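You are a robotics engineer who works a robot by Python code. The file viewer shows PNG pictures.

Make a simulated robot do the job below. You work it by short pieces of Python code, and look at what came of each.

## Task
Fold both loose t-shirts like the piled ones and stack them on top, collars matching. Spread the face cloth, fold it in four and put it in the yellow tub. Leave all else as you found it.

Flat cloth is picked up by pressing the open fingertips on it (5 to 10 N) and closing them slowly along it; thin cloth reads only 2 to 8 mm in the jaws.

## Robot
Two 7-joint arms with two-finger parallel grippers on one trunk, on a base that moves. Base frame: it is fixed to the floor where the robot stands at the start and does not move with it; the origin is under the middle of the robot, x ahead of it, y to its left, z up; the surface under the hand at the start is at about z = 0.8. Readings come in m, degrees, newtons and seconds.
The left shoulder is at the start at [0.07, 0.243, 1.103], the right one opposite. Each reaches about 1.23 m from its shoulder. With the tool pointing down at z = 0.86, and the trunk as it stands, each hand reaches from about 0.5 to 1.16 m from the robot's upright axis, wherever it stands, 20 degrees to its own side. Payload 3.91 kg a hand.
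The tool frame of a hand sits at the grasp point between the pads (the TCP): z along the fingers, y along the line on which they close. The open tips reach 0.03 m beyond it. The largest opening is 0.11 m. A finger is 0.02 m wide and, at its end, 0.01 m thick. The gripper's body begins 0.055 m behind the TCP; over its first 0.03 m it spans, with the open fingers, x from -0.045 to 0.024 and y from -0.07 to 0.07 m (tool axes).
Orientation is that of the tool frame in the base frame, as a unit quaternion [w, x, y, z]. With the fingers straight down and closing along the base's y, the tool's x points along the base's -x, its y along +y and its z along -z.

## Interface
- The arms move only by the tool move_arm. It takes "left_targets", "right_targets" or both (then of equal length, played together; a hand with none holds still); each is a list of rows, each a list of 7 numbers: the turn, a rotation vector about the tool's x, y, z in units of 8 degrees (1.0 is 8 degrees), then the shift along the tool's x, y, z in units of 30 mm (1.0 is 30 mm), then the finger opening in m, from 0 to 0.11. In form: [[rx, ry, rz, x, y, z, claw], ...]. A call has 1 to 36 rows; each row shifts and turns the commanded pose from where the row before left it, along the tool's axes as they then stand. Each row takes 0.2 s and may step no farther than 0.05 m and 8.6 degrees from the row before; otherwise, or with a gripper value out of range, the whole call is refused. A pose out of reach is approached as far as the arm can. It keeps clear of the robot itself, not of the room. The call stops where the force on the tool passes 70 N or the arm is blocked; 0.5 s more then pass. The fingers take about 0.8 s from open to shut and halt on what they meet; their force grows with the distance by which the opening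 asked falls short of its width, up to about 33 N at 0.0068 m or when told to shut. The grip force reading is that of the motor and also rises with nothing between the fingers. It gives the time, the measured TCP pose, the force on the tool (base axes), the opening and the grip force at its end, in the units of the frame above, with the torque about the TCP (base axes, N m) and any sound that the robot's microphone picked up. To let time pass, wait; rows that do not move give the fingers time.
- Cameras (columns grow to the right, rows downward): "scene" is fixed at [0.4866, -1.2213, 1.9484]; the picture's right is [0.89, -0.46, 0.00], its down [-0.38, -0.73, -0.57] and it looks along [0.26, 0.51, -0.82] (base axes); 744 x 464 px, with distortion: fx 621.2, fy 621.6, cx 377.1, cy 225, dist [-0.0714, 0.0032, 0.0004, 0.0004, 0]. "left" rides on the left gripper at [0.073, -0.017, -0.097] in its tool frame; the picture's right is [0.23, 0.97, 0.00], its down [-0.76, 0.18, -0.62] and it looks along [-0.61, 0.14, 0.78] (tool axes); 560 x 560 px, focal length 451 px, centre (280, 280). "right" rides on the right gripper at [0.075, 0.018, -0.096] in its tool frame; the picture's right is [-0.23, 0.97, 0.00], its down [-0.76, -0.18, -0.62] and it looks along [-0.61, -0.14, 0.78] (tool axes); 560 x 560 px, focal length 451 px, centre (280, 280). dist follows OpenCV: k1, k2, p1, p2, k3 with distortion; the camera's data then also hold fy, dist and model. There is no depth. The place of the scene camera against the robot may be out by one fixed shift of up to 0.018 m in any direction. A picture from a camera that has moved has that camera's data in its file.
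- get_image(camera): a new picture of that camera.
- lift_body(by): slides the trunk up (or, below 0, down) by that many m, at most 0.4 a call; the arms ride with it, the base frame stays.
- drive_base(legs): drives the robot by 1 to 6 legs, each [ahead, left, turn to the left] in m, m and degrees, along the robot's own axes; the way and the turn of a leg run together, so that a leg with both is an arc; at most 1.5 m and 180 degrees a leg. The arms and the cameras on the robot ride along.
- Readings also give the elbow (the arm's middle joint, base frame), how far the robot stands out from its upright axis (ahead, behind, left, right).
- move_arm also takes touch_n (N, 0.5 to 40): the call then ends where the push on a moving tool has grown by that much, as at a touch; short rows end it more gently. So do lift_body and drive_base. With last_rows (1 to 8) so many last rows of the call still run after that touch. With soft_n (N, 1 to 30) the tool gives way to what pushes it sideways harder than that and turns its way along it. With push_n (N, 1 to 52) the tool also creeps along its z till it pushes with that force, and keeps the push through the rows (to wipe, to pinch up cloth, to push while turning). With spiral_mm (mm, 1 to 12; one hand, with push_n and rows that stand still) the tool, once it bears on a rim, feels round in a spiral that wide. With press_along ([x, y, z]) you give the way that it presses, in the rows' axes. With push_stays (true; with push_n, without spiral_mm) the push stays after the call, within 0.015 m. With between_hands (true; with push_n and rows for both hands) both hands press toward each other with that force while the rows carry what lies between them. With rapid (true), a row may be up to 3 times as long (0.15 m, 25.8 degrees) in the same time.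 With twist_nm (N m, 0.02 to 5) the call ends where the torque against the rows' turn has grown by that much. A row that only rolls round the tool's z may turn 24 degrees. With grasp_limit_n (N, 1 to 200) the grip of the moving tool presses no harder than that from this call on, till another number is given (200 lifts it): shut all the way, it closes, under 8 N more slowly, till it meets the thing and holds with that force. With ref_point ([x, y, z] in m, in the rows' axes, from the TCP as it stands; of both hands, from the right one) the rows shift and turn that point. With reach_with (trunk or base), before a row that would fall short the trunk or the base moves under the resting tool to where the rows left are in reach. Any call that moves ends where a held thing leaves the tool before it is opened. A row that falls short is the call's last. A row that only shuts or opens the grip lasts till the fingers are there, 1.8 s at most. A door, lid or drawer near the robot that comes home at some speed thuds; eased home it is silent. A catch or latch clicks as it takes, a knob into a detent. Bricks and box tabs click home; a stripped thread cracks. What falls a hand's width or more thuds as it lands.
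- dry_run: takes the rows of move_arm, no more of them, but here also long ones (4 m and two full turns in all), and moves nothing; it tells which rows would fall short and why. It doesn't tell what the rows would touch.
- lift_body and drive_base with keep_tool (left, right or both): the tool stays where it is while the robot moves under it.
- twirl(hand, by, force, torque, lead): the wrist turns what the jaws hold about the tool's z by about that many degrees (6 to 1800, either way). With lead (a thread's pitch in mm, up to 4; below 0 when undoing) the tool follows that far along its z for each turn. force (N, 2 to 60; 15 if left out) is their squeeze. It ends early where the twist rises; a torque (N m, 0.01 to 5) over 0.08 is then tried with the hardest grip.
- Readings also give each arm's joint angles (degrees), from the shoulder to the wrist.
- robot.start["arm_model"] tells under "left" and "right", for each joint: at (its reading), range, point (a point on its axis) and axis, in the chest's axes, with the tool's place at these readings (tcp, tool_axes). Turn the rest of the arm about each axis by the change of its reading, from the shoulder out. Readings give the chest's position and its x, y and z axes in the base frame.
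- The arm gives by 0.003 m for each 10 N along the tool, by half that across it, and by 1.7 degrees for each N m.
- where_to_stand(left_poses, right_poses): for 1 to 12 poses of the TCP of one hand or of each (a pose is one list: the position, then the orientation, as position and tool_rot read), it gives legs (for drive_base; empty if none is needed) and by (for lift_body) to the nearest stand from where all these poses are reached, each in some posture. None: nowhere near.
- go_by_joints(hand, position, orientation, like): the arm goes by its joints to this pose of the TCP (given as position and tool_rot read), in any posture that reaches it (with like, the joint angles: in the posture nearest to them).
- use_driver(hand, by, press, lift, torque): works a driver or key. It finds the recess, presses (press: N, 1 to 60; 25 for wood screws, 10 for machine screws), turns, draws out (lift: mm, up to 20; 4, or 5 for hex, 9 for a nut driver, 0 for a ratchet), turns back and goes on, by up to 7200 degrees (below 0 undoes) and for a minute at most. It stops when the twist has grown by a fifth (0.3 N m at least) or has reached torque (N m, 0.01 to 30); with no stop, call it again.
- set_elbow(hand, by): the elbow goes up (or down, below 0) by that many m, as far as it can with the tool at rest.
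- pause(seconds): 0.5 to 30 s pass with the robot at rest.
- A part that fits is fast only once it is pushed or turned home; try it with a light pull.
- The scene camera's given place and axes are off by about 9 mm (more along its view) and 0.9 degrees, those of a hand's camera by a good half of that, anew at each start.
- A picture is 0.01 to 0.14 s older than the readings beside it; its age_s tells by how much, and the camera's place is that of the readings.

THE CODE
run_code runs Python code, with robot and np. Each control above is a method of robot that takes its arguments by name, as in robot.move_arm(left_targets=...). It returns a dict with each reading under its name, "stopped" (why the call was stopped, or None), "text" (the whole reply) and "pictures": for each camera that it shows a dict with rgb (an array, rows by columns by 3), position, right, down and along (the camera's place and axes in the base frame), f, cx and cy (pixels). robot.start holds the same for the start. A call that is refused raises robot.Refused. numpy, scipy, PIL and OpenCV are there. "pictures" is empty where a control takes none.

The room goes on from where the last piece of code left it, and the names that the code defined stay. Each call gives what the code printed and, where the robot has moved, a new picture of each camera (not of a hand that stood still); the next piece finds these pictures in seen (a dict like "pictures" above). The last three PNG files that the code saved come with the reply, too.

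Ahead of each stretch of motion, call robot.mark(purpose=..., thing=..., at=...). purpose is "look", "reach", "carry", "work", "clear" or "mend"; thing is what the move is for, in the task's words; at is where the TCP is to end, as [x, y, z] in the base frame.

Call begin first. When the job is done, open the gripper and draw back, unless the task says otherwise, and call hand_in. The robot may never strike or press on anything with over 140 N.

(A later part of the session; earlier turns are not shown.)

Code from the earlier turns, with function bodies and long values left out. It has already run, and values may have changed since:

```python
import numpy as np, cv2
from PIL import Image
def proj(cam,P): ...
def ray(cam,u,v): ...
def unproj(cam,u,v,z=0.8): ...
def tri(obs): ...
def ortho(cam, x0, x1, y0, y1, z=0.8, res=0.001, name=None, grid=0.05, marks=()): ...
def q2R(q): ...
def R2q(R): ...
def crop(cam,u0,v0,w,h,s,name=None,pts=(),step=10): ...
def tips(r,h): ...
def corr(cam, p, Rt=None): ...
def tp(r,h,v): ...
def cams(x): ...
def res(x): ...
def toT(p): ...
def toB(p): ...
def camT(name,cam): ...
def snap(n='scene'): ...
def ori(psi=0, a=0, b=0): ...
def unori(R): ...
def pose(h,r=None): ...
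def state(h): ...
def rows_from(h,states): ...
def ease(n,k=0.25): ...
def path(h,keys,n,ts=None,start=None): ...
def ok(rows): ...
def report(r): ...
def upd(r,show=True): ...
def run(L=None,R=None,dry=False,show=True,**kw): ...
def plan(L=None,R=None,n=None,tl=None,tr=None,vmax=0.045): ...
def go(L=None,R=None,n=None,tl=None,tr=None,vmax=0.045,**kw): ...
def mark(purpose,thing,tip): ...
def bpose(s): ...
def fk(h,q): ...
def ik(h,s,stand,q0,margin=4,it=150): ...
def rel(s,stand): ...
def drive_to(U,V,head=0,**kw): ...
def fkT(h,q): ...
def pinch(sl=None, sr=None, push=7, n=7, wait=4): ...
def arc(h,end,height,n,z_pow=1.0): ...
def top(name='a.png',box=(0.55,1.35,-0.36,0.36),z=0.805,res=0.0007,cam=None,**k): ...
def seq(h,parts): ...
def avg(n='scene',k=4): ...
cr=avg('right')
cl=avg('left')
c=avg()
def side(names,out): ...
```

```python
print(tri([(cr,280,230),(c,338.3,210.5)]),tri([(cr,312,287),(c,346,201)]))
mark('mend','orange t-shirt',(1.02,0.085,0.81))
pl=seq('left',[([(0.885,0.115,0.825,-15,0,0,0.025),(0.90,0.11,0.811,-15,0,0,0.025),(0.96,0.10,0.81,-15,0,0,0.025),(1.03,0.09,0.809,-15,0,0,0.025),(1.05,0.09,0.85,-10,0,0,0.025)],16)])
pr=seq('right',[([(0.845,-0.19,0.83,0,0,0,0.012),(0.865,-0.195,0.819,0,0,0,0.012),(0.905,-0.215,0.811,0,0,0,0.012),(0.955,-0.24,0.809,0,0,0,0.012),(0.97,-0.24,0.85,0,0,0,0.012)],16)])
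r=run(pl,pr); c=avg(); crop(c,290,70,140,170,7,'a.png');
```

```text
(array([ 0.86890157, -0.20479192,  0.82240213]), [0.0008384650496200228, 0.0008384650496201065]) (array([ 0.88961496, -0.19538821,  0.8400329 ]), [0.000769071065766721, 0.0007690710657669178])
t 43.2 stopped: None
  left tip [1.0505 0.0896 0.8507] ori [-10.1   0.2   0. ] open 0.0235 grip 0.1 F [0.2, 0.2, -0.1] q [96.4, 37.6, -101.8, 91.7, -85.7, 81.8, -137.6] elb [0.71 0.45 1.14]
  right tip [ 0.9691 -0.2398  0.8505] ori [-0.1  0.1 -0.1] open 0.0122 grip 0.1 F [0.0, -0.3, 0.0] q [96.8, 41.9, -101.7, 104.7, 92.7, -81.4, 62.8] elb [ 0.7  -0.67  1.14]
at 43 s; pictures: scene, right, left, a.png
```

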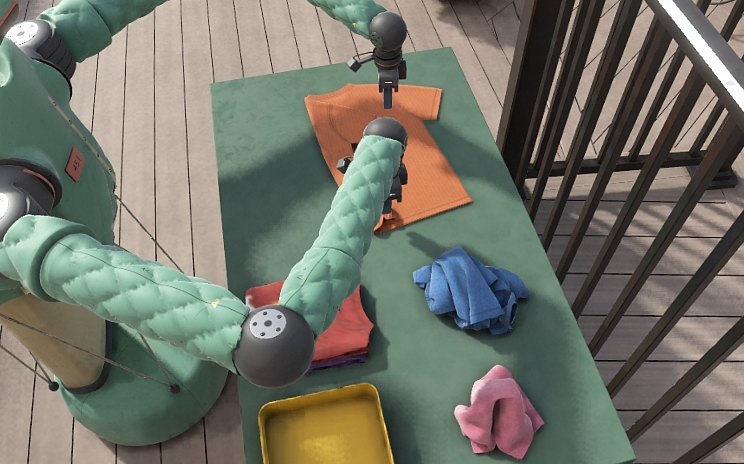

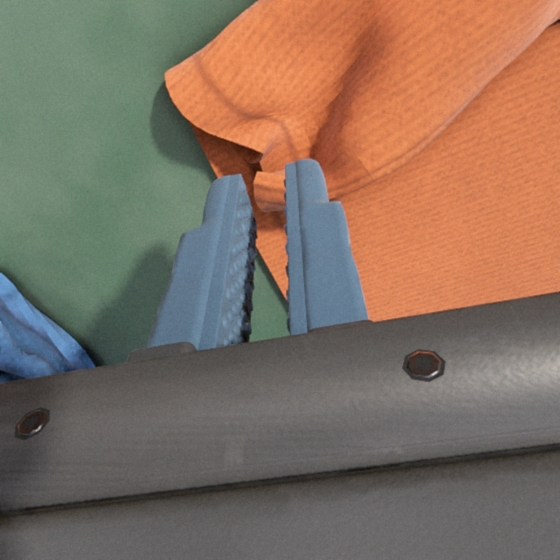

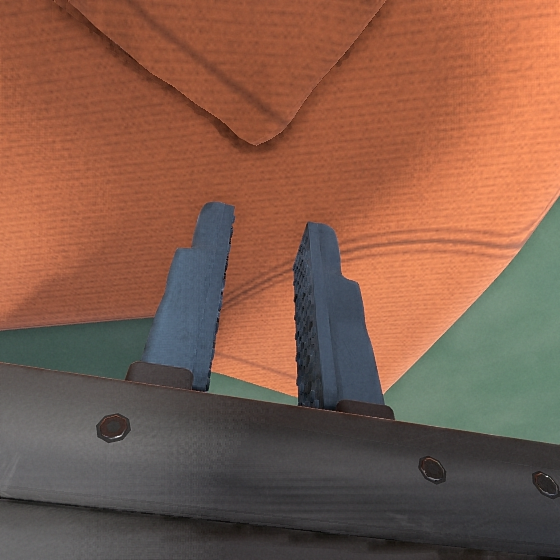

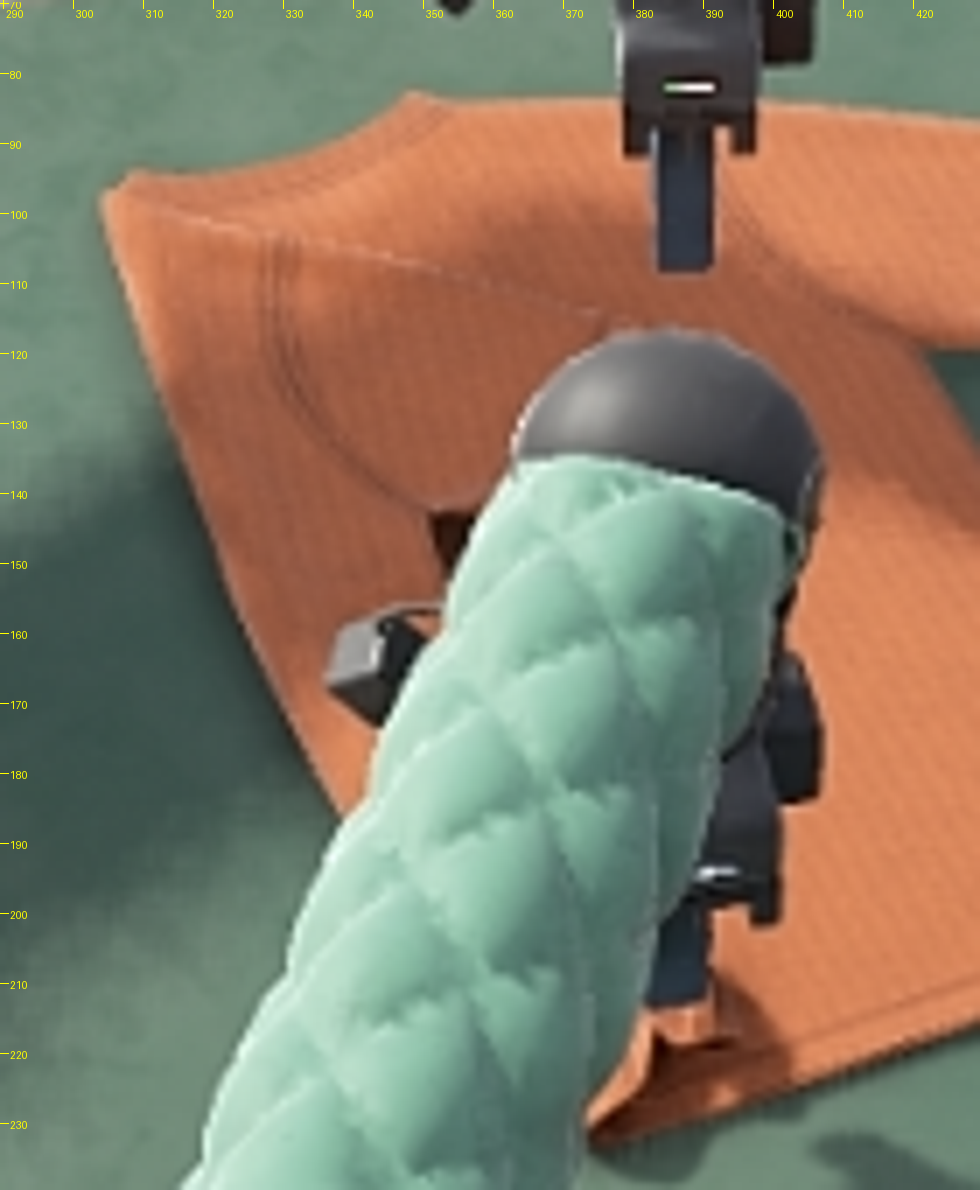

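```python
top(cam=c); cr=avg('right');cl=avg('left')
ortho(cr,0.85,1.1,-0.32,-0.08,z=0.808,res=0.0003,grid=0.02,name='b.png')
ortho(cl,0.95,1.28,-0.05,0.25,z=0.804,res=0.0004,grid=0.02,name='b2.png')
side(['b.png','b2.png'],'b.png')
import os; os.remove('b2.png')
```

```text
at 43 s; pictures: a.png, b.png
```

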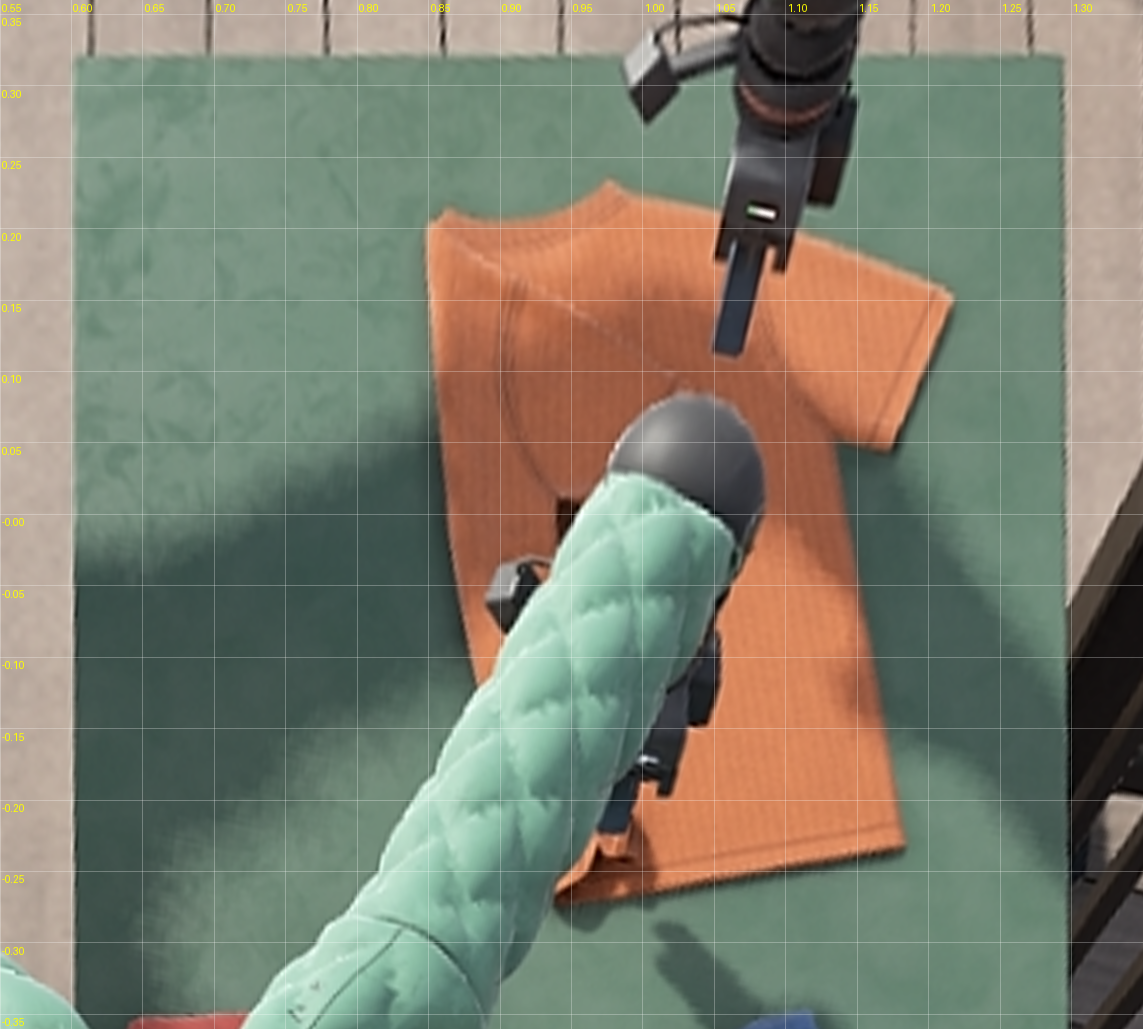

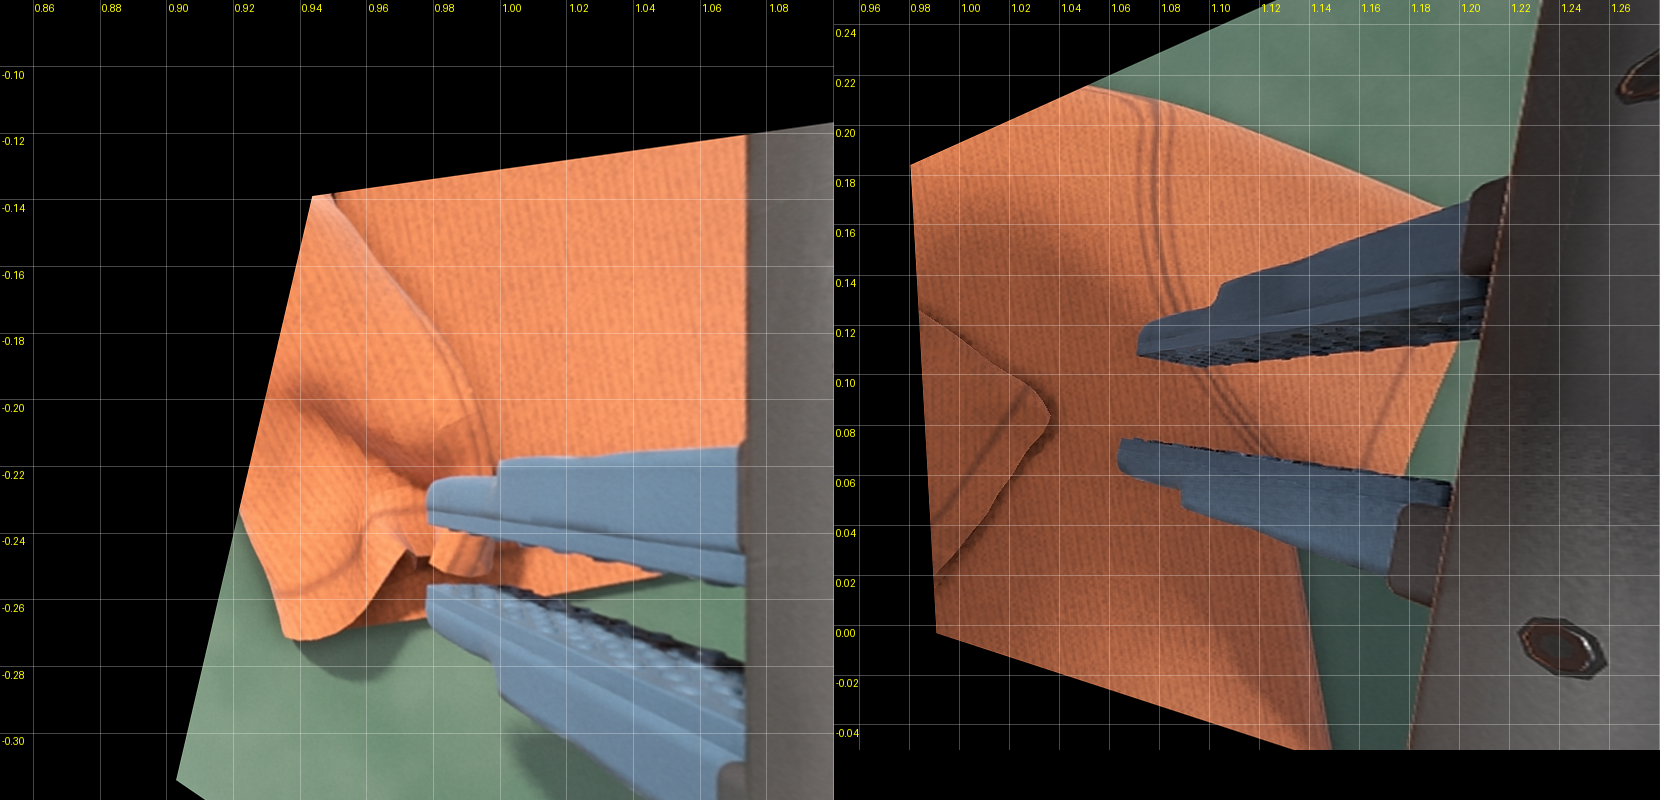

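```python
crop(cr,150,40,240,240,4,'a.png',step=20); crop(c,360,195,50,50,19,'b2.png'); side(['a.png','b2.png'],'a.png'); os.remove('b2.png')
for uv in [(256,172),(257,208),(285,210),(165,75),(278,122)]:
    print(uv,[ (np.round(unproj(cr,*uv,z=z),3).tolist(),np.round(proj(c,unproj(cr,*uv,z=z))[0],1).tolist()) for z in(0.805,0.815,0.825,0.835)])
```

```text
(256, 172) [([0.98, -0.25, 0.805], [389.9, 222.0]), ([0.976, -0.248, 0.815], [387.9, 219.3]), ([0.971, -0.246, 0.825], [385.8, 216.4]), ([0.967, -0.245, 0.835], [383.7, 213.6])]
(257, 208) [([0.997, -0.254, 0.805], [397.2, 222.1]), ([0.991, -0.252, 0.815], [394.8, 219.3]), ([0.986, -0.25, 0.825], [392.4, 216.5]), ([0.98, -0.248, 0.835], [389.9, 213.7])]
(285, 210) [([1.0, -0.242, 0.805], [397.6, 217.8]), ([0.995, -0.241, 0.815], [395.2, 215.3]), ([0.989, -0.24, 0.825], [392.8, 212.7]), ([0.983, -0.238, 0.835], [390.3, 210.1])]
(165, 75) [([0.937, -0.272, 0.805], [373.3, 233.2]), ([0.935, -0.269, 0.815], [372.2, 229.8]), ([0.933, -0.266, 0.825], [371.0, 226.4]), ([0.931, -0.263, 0.835], [369.8, 222.9])]
(278, 122) [([0.962, -0.236, 0.805], [380.9, 218.8]), ([0.959, -0.235, 0.815], [379.4, 216.2]), ([0.955, -0.234, 0.825], [377.8, 213.5]), ([0.952, -0.234, 0.835], [376.2, 210.9])]
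at 43 s; pictures: a.png
```

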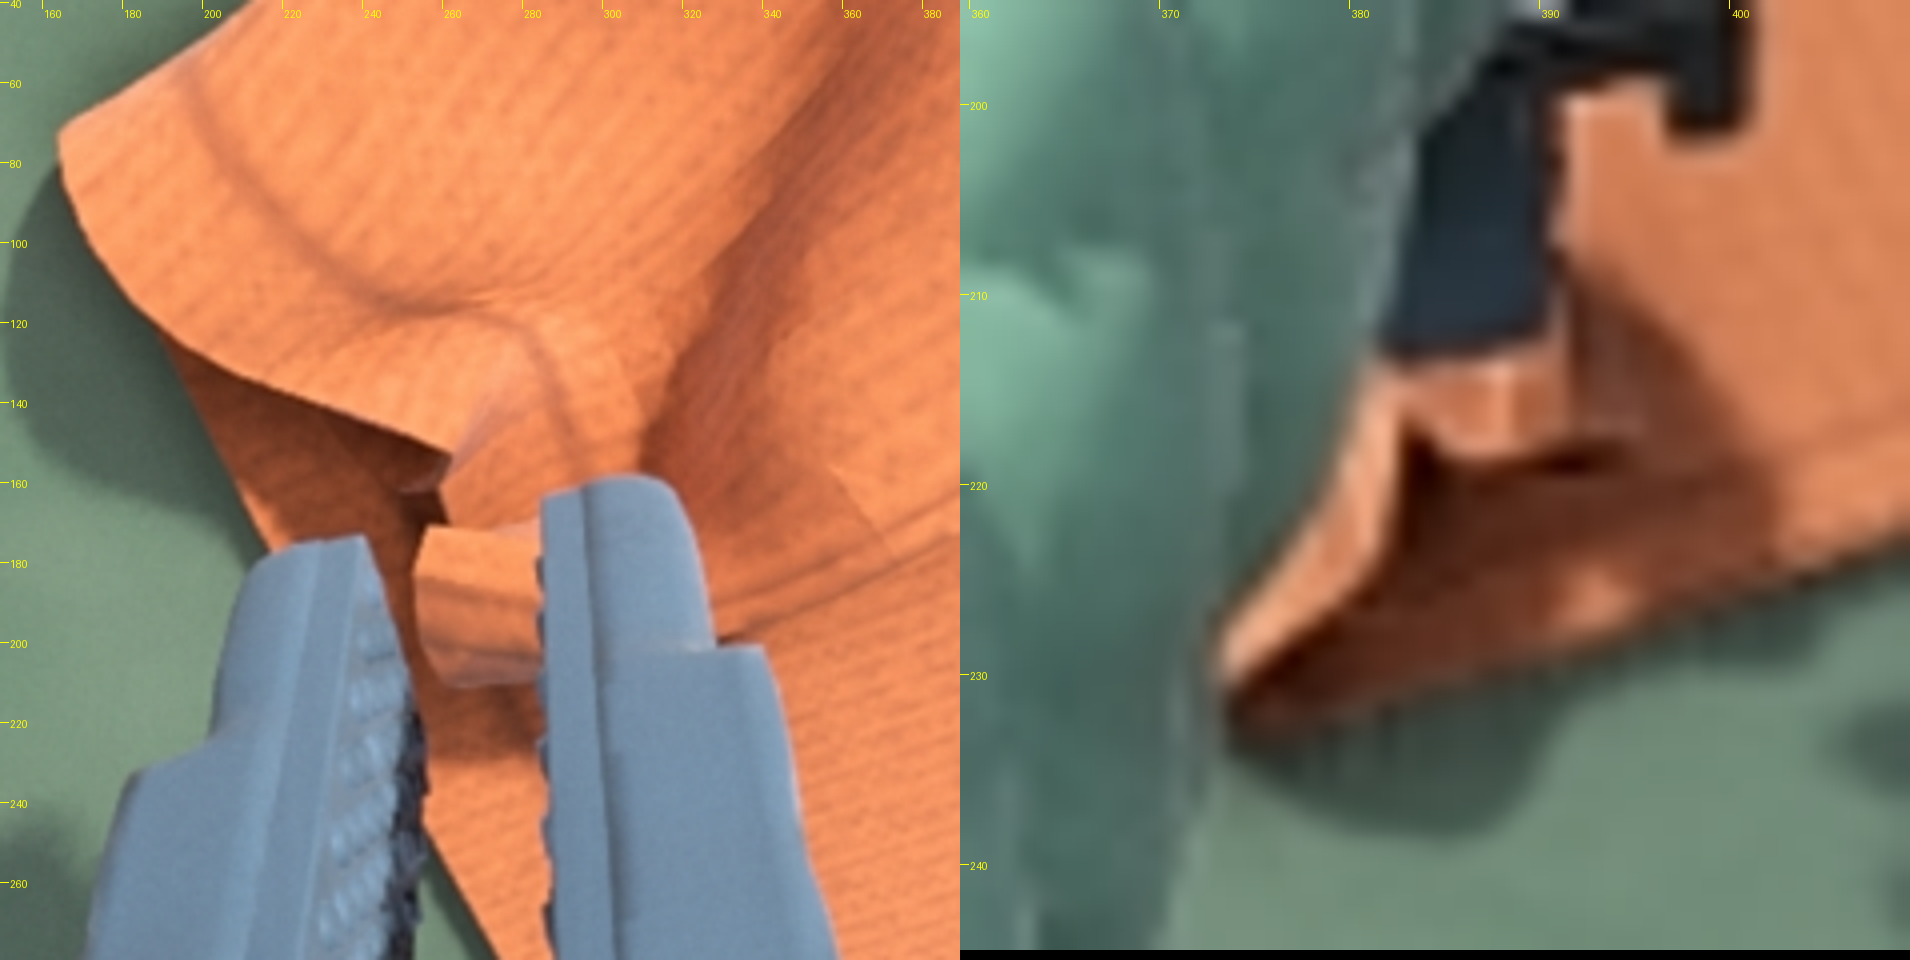

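```python
mark('mend','orange t-shirt',(0.984,-0.244,0.811))
Lk=[(1.17,0.13,0.86,60,0,0,0.03),(1.185,0.133,0.81,68,0,0,0.03)]
Rk=[(0.982,-0.244,0.86,90,0,0,0.028),(0.984,-0.244,0.835,100,0,0,0.028)]
r=go(Lk,Rk,dry=True)
if 'every row' in r['text']: r=go(Lk,Rk)
```

```text
every row is in reach
t 46.7 stopped: None
  left tip [1.1847 0.1334 0.8096] ori [68.  -0.2  0.1] open 0.0296 grip 0.0 F [0.2, 0.0, 0.3] q [93.5, 28.8, -104.6, 65.9, -82.2, 79.6, -76.8] elb [0.76 0.38 1.12]
  right tip [ 0.9842 -0.2448  0.8351] ori [99.9  0.  -0.2] open 0.0272 grip 0.0 F [0.2, -0.2, 0.1] q [94.5, 41.6, -100.5, 102.5, 91.3, -81.6, -38.6] elb [ 0.7  -0.66  1.13]
at 47 s; pictures: scene, right, left
```

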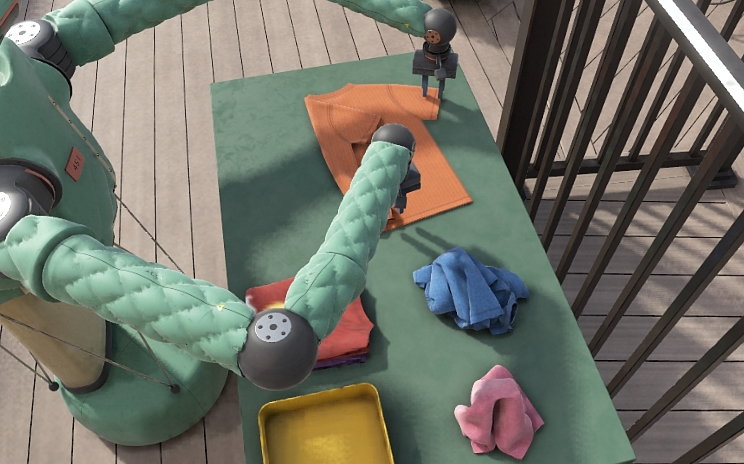

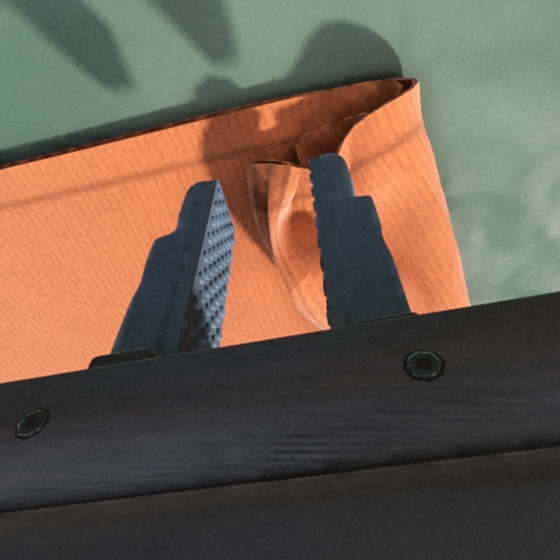

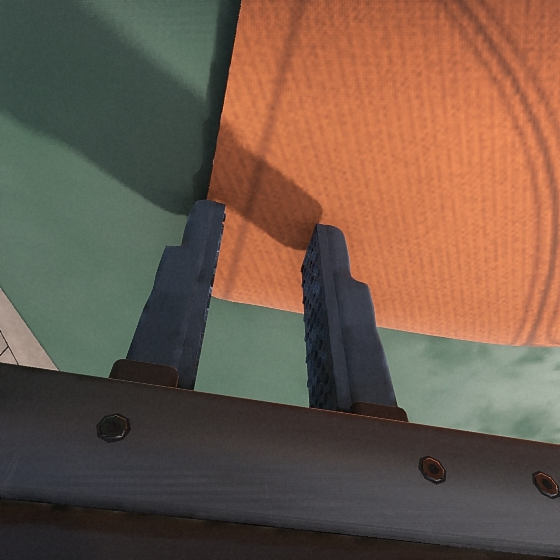

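```python
mark('work','orange t-shirt',(1.173,0.138,0.802))
pinch(sl=+1,n=5,wait=3)
mark('mend','orange t-shirt',(0.93,-0.252,0.895))
pr=seq('right',[([(0.984,-0.243,0.812,100,0,0,0.028)],3),([(0.981,-0.243,0.812,100,0,0,0.0)],4)])
run(R=pr)
go(R=[(0.968,-0.246,0.865,100,0,0,0),(0.935,-0.252,0.895,100,0,0,0)],n=6)
```

```text
t 49.0 stopped: None
  left tip [1.1733 0.1373 0.8027] ori [67.8  0.1 -0.2] open 0.0051 grip 5.2 F [1.8, -1.6, 6.9] q [93.3, 30.3, -104.6, 68.5, -82.8, 78.6, -75.7] elb [0.75 0.4  1.12]
  right tip [ 0.9845 -0.2446  0.8353] ori [99.7  0.1 -0.2] open 0.0272 grip 0.0 F [0.1, -0.3, 0.3] q [94.5, 41.5, -100.5, 102.4, 91.3, -81.6, -38.6] elb [ 0.7  -0.66  1.13]
t 51.9 stopped: None
  left tip [1.1733 0.1373 0.8027] ori [67.8  0.1 -0.2] open 0.0051 grip 5.5 F [1.7, -1.5, 6.7] q [93.3, 30.3, -104.6, 68.5, -82.8, 78.6, -75.7] elb [0.75 0.4  1.12]
  right tip [ 0.9809 -0.2426  0.8121] ori [100.2  -0.3   0. ] open 0.0024 grip 33.1 F [-0.2, -0.3, 0.3] q [92.7, 41.5, -100.6, 102.4, 90.1, -80.6, -38.8] elb [ 0.71 -0.66  1.12]
t 53.6 stopped: None
  left tip [1.1733 0.1374 0.8027] ori [67.8  0.1 -0.2] open 0.0051 grip 5.6 F [1.1, -1.1, 7.0] q [93.2, 30.3, -104.6, 68.5, -82.8, 78.6, -75.8] elb [0.75 0.4  1.12]
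  right tip [ 0.9343 -0.2524  0.894 ] ori [ 1.002e+02 -4.000e-01  1.000e-01] open 0.0024 grip 33.4 F [0.3, -0.1, -0.4] q [98.2, 45.3, -98.7, 109.8, 94.5, -85.1, -35.7] elb [ 0.68 -0.69  1.16]
at 54 s; pictures: scene, right, left
```

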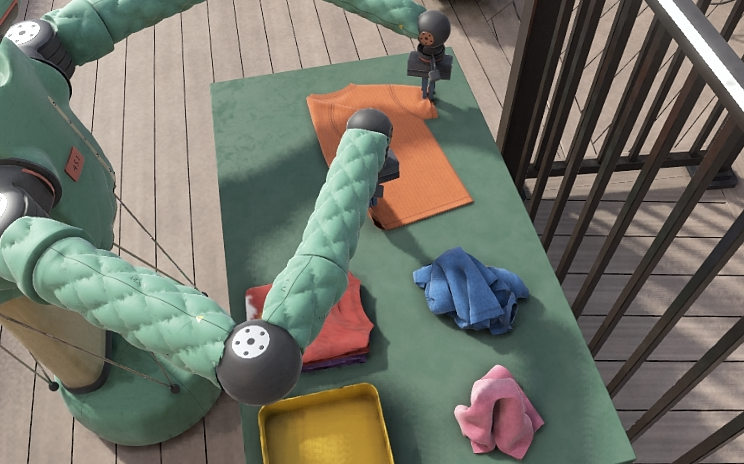

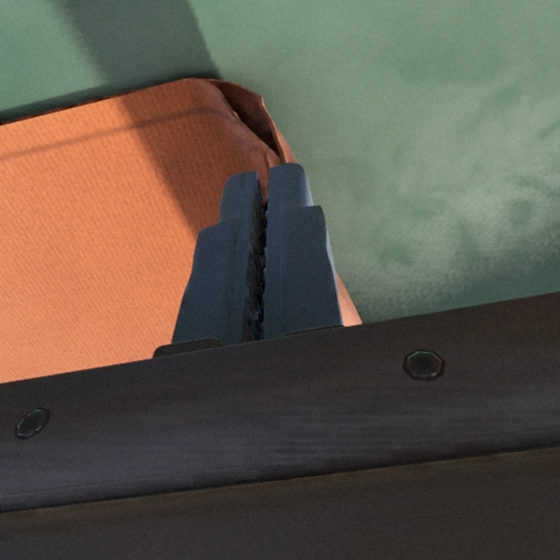

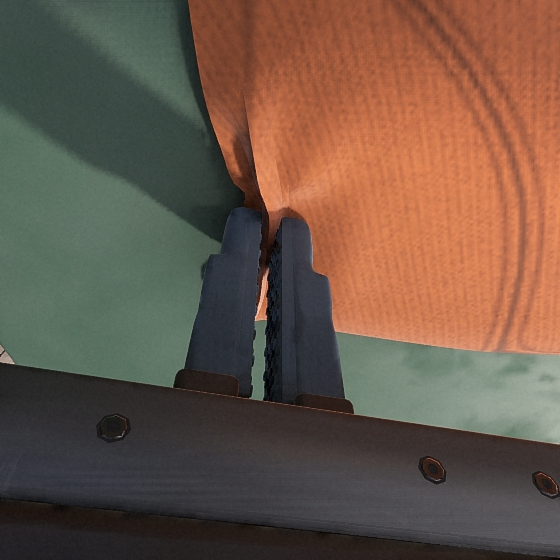

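```python
cr=camT('right',seen['right']); print(unproj(cr,215,79,0.805),unproj(cr,190,79,0.803),unproj(cr,0,124,0.803))
mark('mend','orange t-shirt',(0.968,-0.247,0.82))
pr=seq('right',[([(0.895,-0.259,0.875,100,0,0,0),(0.868,-0.264,0.848,100,0,0,0)],5),([(0.915,-0.257,0.853,100,-20,-3,0),(0.966,-0.25,0.822,100,-38,-7,0)],8)])
r=run(R=pr); cr=avg('right'); ortho(cr,0.85,1.1,-0.32,-0.08,z=0.806,res=0.0003,grid=0.02,name='b.png');
```

```text
[ 0.95951394 -0.26445714  0.805     ] [ 0.97117311 -0.26451899  0.803     ] [ 1.06627113 -0.24876479  0.803     ]
t 56.8 stopped: None
  left tip [1.1732 0.1373 0.8025] ori [67.9  0.1 -0.2] open 0.0051 grip 5.9 F [0.2, 0.6, 10.8] q [92.8, 30.4, -103.9, 68.6, -83.4, 78.9, -75.6] elb [0.75 0.4  1.12]
  right tip [ 0.9669 -0.2504  0.8229] ori [ 99.9 -37.5  -6.9] open 0.0024 grip 33.2 F [-0.3, 0.2, 0.1] q [92.1, 31.5, -104.7, 82.1, 118.1, -105.8, -48.7] elb [ 0.76 -0.58  1.11]
at 57 s; pictures: scene, right, b.png
```

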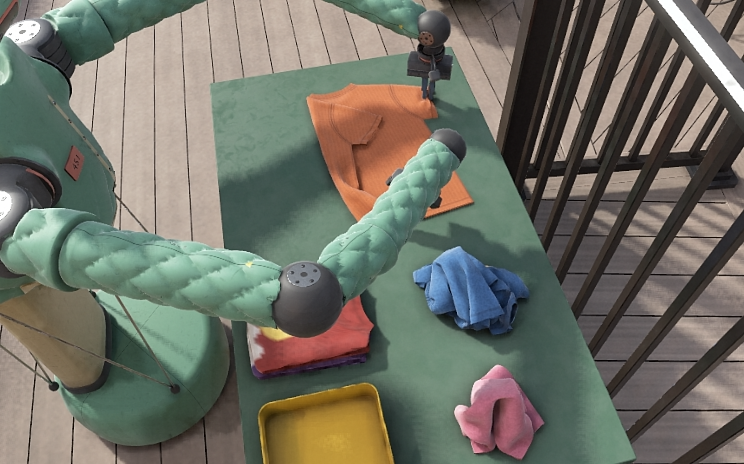

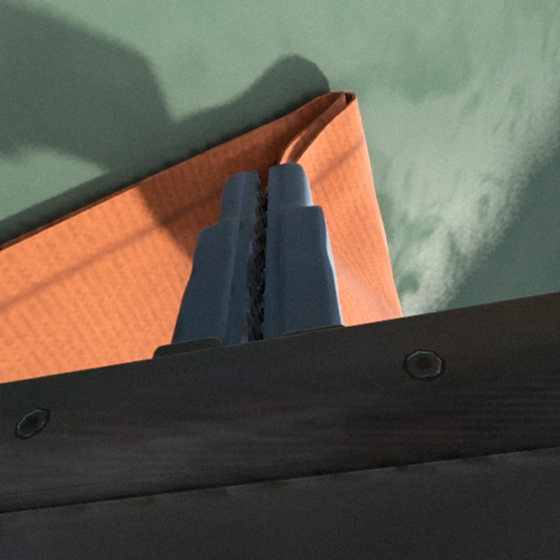

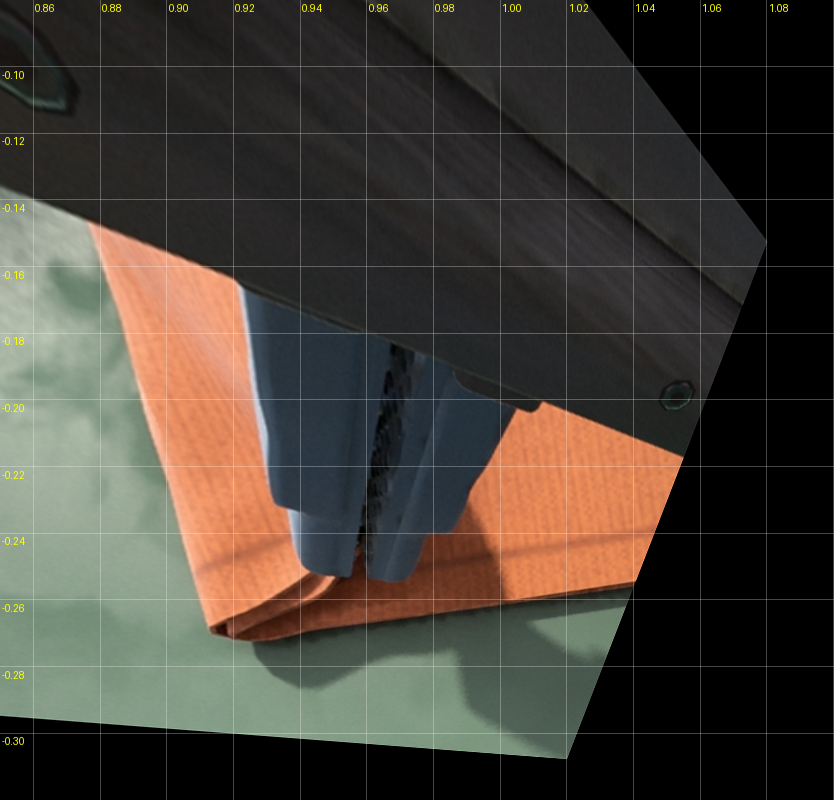

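```python
print(unproj(snap(),472.8,202,0.803))
mark('reach','orange t-shirt',(1.161,-0.222,0.812))
pr=seq('right',[([(0.97,-0.25,0.824,100,-36,-7,0.028)],3),([(0.995,-0.246,0.817,100,-18,-3,0.028),(1.03,-0.241,0.814,100,-4,0,0.028),(1.09,-0.232,0.825,100,0,0,0.03),(1.161,-0.222,0.814,100,0,0,0.03)],11)])
r=run(R=pr); c=avg(); top(cam=c); cr=avg('right'); ortho(cr,1.05,1.25,-0.3,-0.1,z=0.803,res=0.0003,grid=0.02,name='b.png');
```

```text
[ 1.18358986 -0.23467919  0.803     ]
t 60.1 stopped: None
  left tip [1.173  0.1376 0.8026] ori [67.9  0.1 -0.1] open 0.0051 grip 6.4 F [0.6, -0.5, 7.5] q [93.5, 30.3, -105.0, 68.6, -82.6, 78.5, -75.6] elb [0.75 0.4  1.12]
  right tip [ 1.1617 -0.2225  0.8135] ori [100.   -0.5  -0.1] open 0.0306 grip 0.0 F [-0.4, -0.2, 0.0] q [92.3, 26.8, -101.4, 70.6, 95.6, -80.9, -56.1] elb [ 0.77 -0.54  1.12]
at 60 s; pictures: scene, right, a.png, b.png
```

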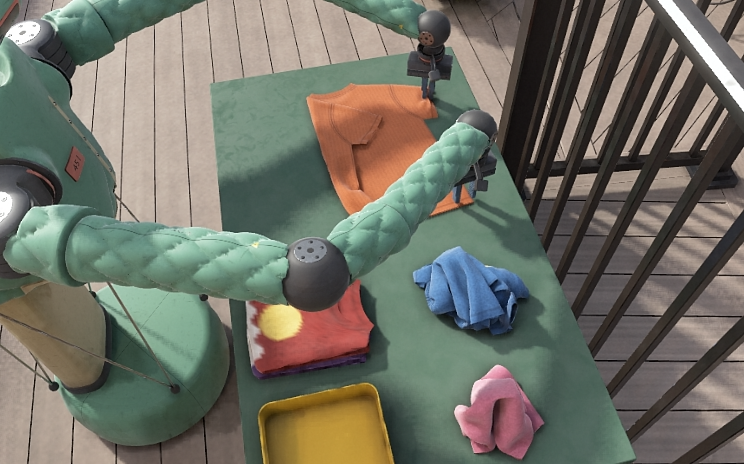

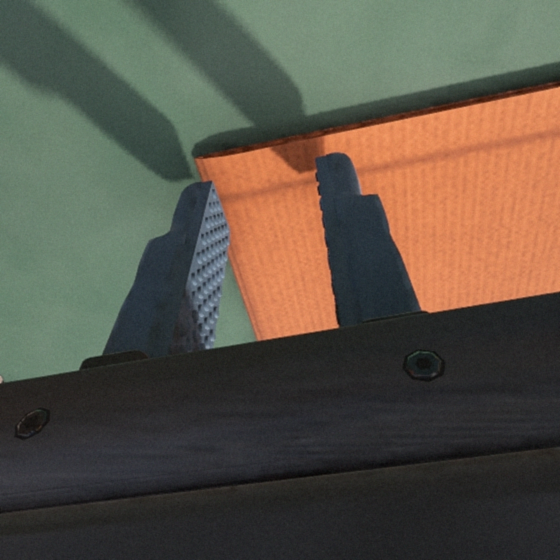

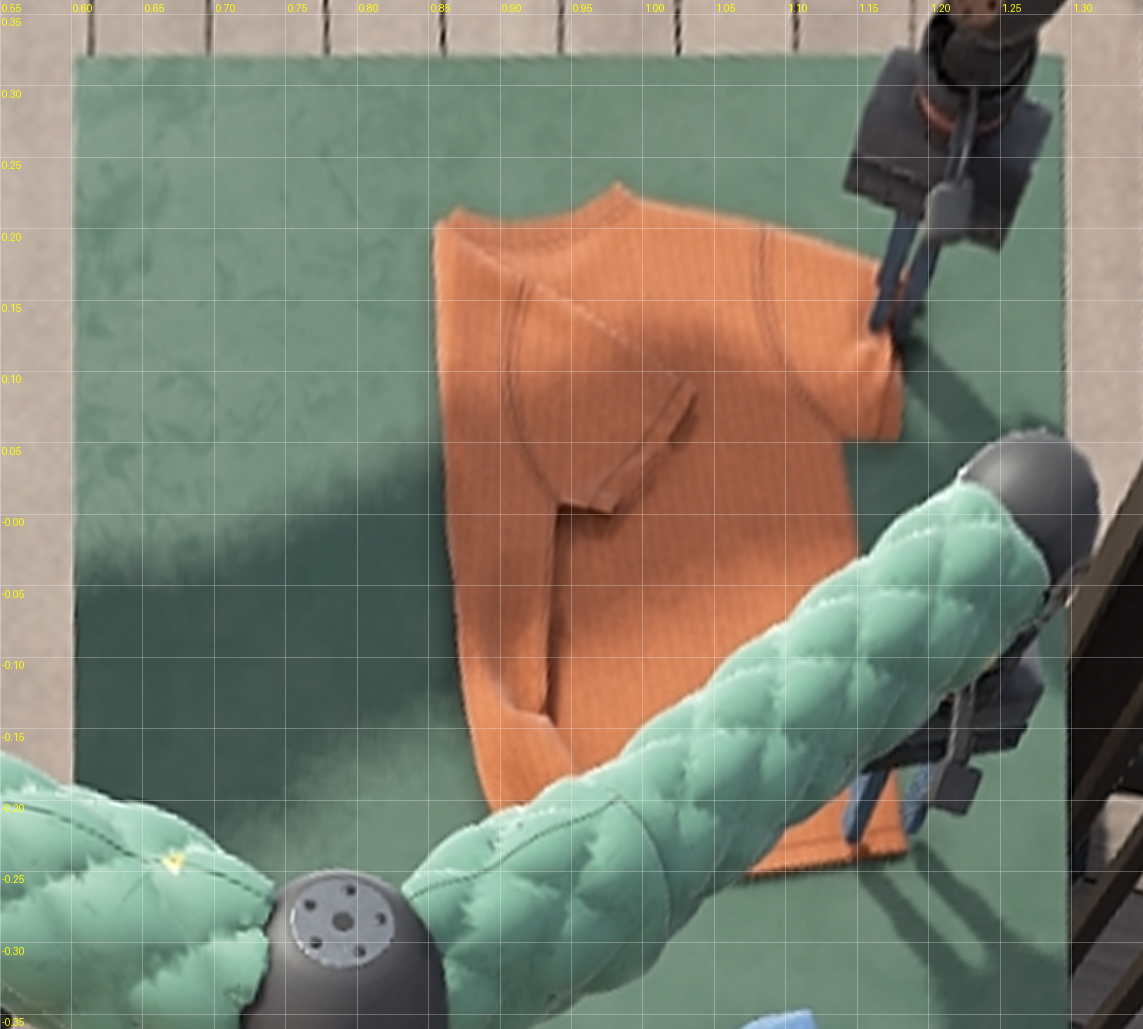

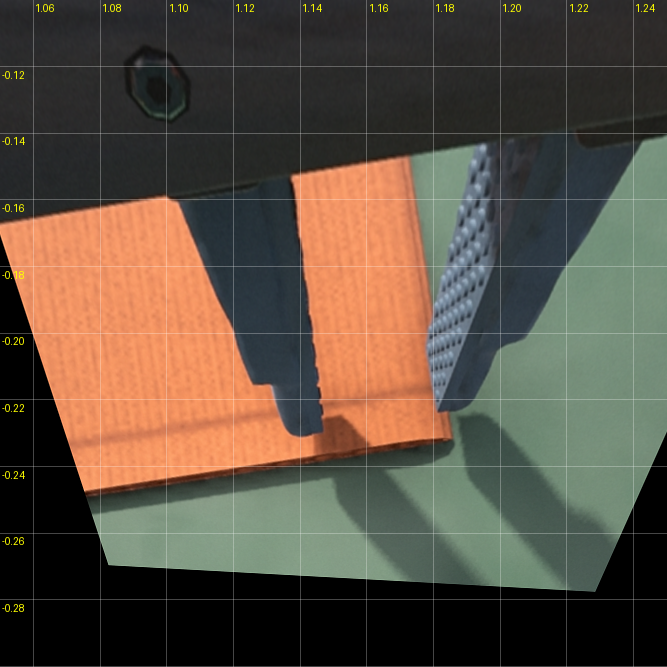

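```python
mark('work','orange t-shirt',(1.149,-0.224,0.802))
pinch(sr=+1,n=5,wait=5)
C0=np.array([1.006,-0.26]);d=np.array([0.988,0.156]);e=np.array([-0.156,0.988])
def sh(c_,l_): return list(C0+c_*d+l_*e)
lL=(state('left')[:2]-C0)@e; lR=(state('right')[:2]-C0)@e
print((state('left')[:2]-C0)@d,(state('right')[:2]-C0)@d)
pl=arc('left',sh(-0.018,lL)+[0.828,125,37,6,0],0.092,15); pr=arc('right',sh(0.056,lR)+[0.822,99,37,6,0],0.034,15)
r=run(pl,pr,dry=True)
if 'every row' in r['text']:
    mark('work','orange t-shirt',pl[-1]); r=run(pl,pr); top()
    ortho(snap('right'),0.95,1.2,-0.32,-0.1,z=0.805,res=0.0003,grid=0.02,name='b.png',marks=[sh(0.097,l) for l in (0,.03,.06,.09)])
```

```text
t 62.8 stopped: None
  left tip [1.173  0.1375 0.8026] ori [67.9  0.1 -0.2] open 0.0051 grip 5.5 F [0.4, -0.6, 7.6] q [93.5, 30.3, -105.0, 68.6, -82.6, 78.5, -75.7] elb [0.75 0.4  1.12]
  right tip [ 1.1485 -0.2236  0.8025] ori [100.   -0.1  -0.1] open 0.0051 grip 5.7 F [2.1, -0.3, 7.7] q [91.6, 28.1, -101.3, 73.4, 94.3, -80.0, -54.5] elb [ 0.77 -0.55  1.11]
0.2270373365825487 0.14647258592626733
every row is in reach
t 66.2 stopped: None
  left tip [0.9306 0.0994 0.8255] ori [124.8  36.6   6.1] open 0.0048 grip 4.1 F [0.4, 0.1, -0.1] q [96.5, 48.4, -109.6, 125.9, -133.9, 76.6, 31.2] elb [0.65 0.53 1.13]
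  right tip [ 1.0585 -0.2385  0.8192] ori [99.1 36.6  6.2] open 0.0048 grip 6.0 F [0.3, -0.6, 0.3] q [92.2, 45.4, -104.3, 109.7, 51.5, -59.2, -20.1] elb [ 0.68 -0.69  1.11]
at 67 s; pictures: scene, right, left, a.png, b.png
```

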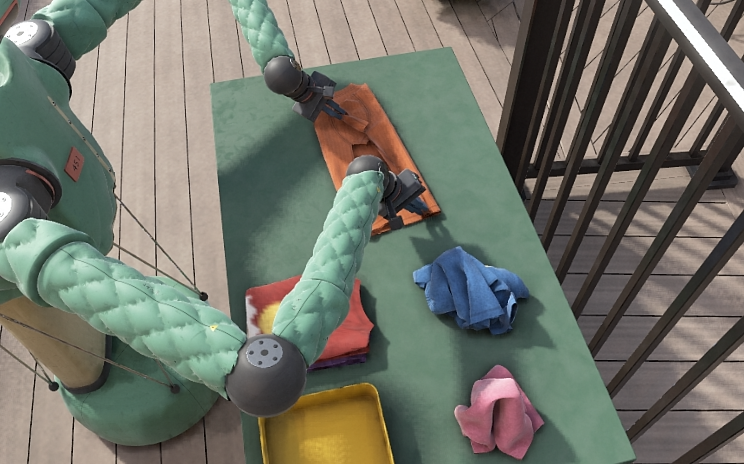

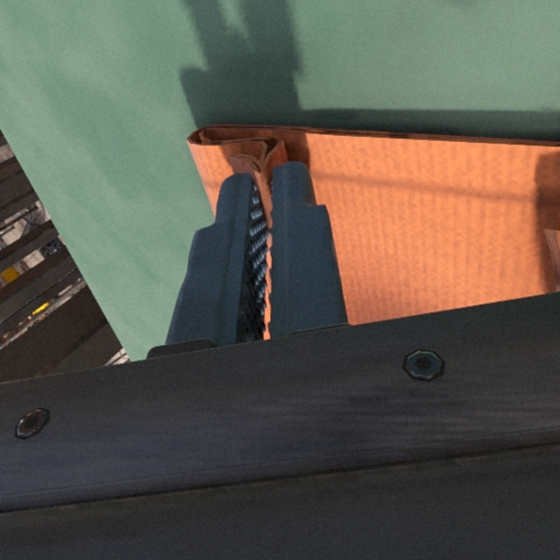

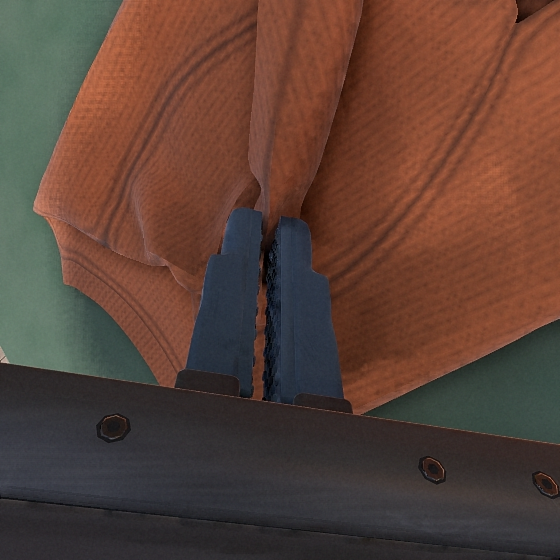

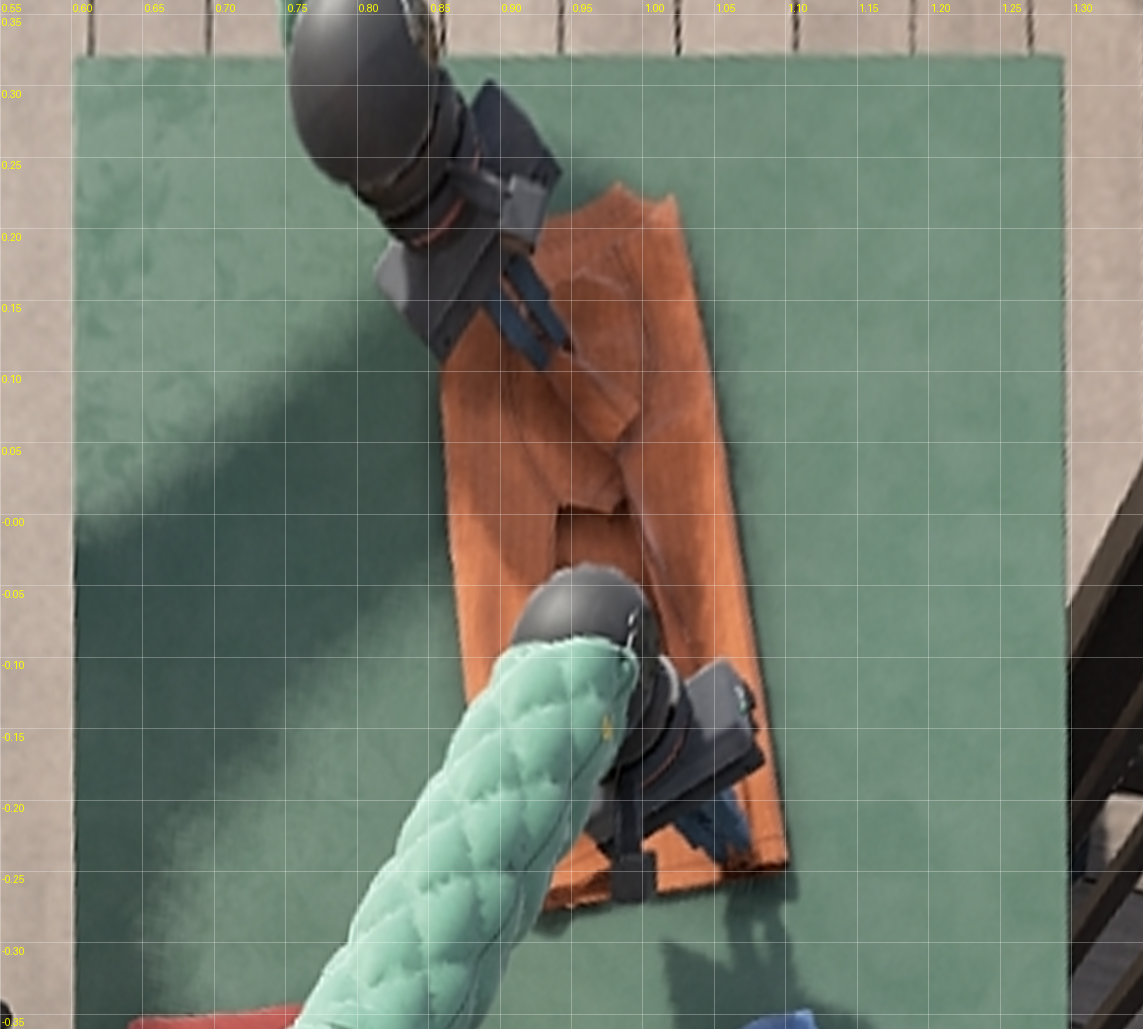

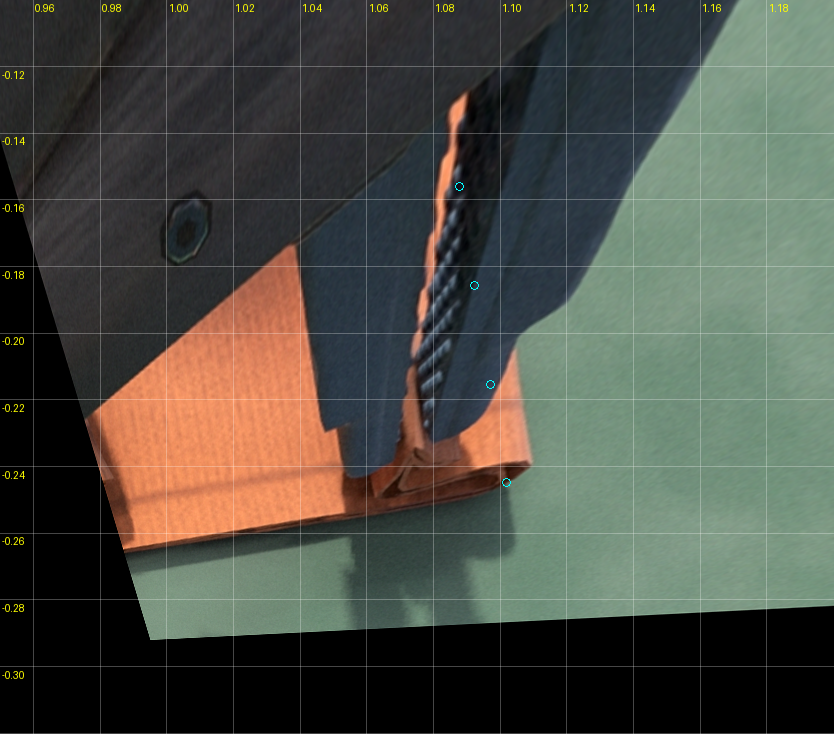

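```python
mark('clear','orange t-shirt',sh(-0.1,lL)+[0.87])
pl=seq('left',[([sh(-0.018,lL-0.003)+[0.83,125,35,6,0.035]],3),([sh(-0.035,lL-0.012)+[0.821,120,15,2,0.035],sh(-0.07,lL-0.02)+[0.815,115,0,0,0.035],sh(-0.105,lL-0.02)+[0.818,110,0,0,0.035],sh(-0.11,lL+0.01)+[0.87,100,0,0,0.035]],11)])
pr=seq('right',[([sh(0.054,lR)+[0.824,99,35,6,0.03]],3),([sh(0.04,lR)+[0.816,99,15,2,0.03],sh(0.015,lR)+[0.812,99,0,0,0.03],sh(-0.012,lR)+[0.812,99,0,0,0.03],sh(-0.035,lR)+[0.87,95,0,0,0.03]],11)])
print(ok(rows_from('left',pl)),ok(rows_from('right',pr)))
r=run(pl,pr); c=avg(); top(cam=c);
```

```text
True True
t 70.0 stopped: None
  left tip [0.8384 0.0943 0.8696] ori [100.2   0.2   0. ] open 0.0347 grip 0.0 F [0.1, 0.7, -0.4] q [101.4, 49.9, -104.3, 122.5, -87.4, 81.6, -9.0] elb [0.63 0.54 1.17]
  right tip [ 0.9693 -0.2515  0.8696] ori [94.9  0.   0. ] open 0.0299 grip 0.0 F [-0.5, -0.1, 0.2] q [99.1, 42.9, -102.8, 104.8, 94.6, -81.6, -33.3] elb [ 0.69 -0.67  1.16]
at 70 s; pictures: scene, right, left, a.png
```

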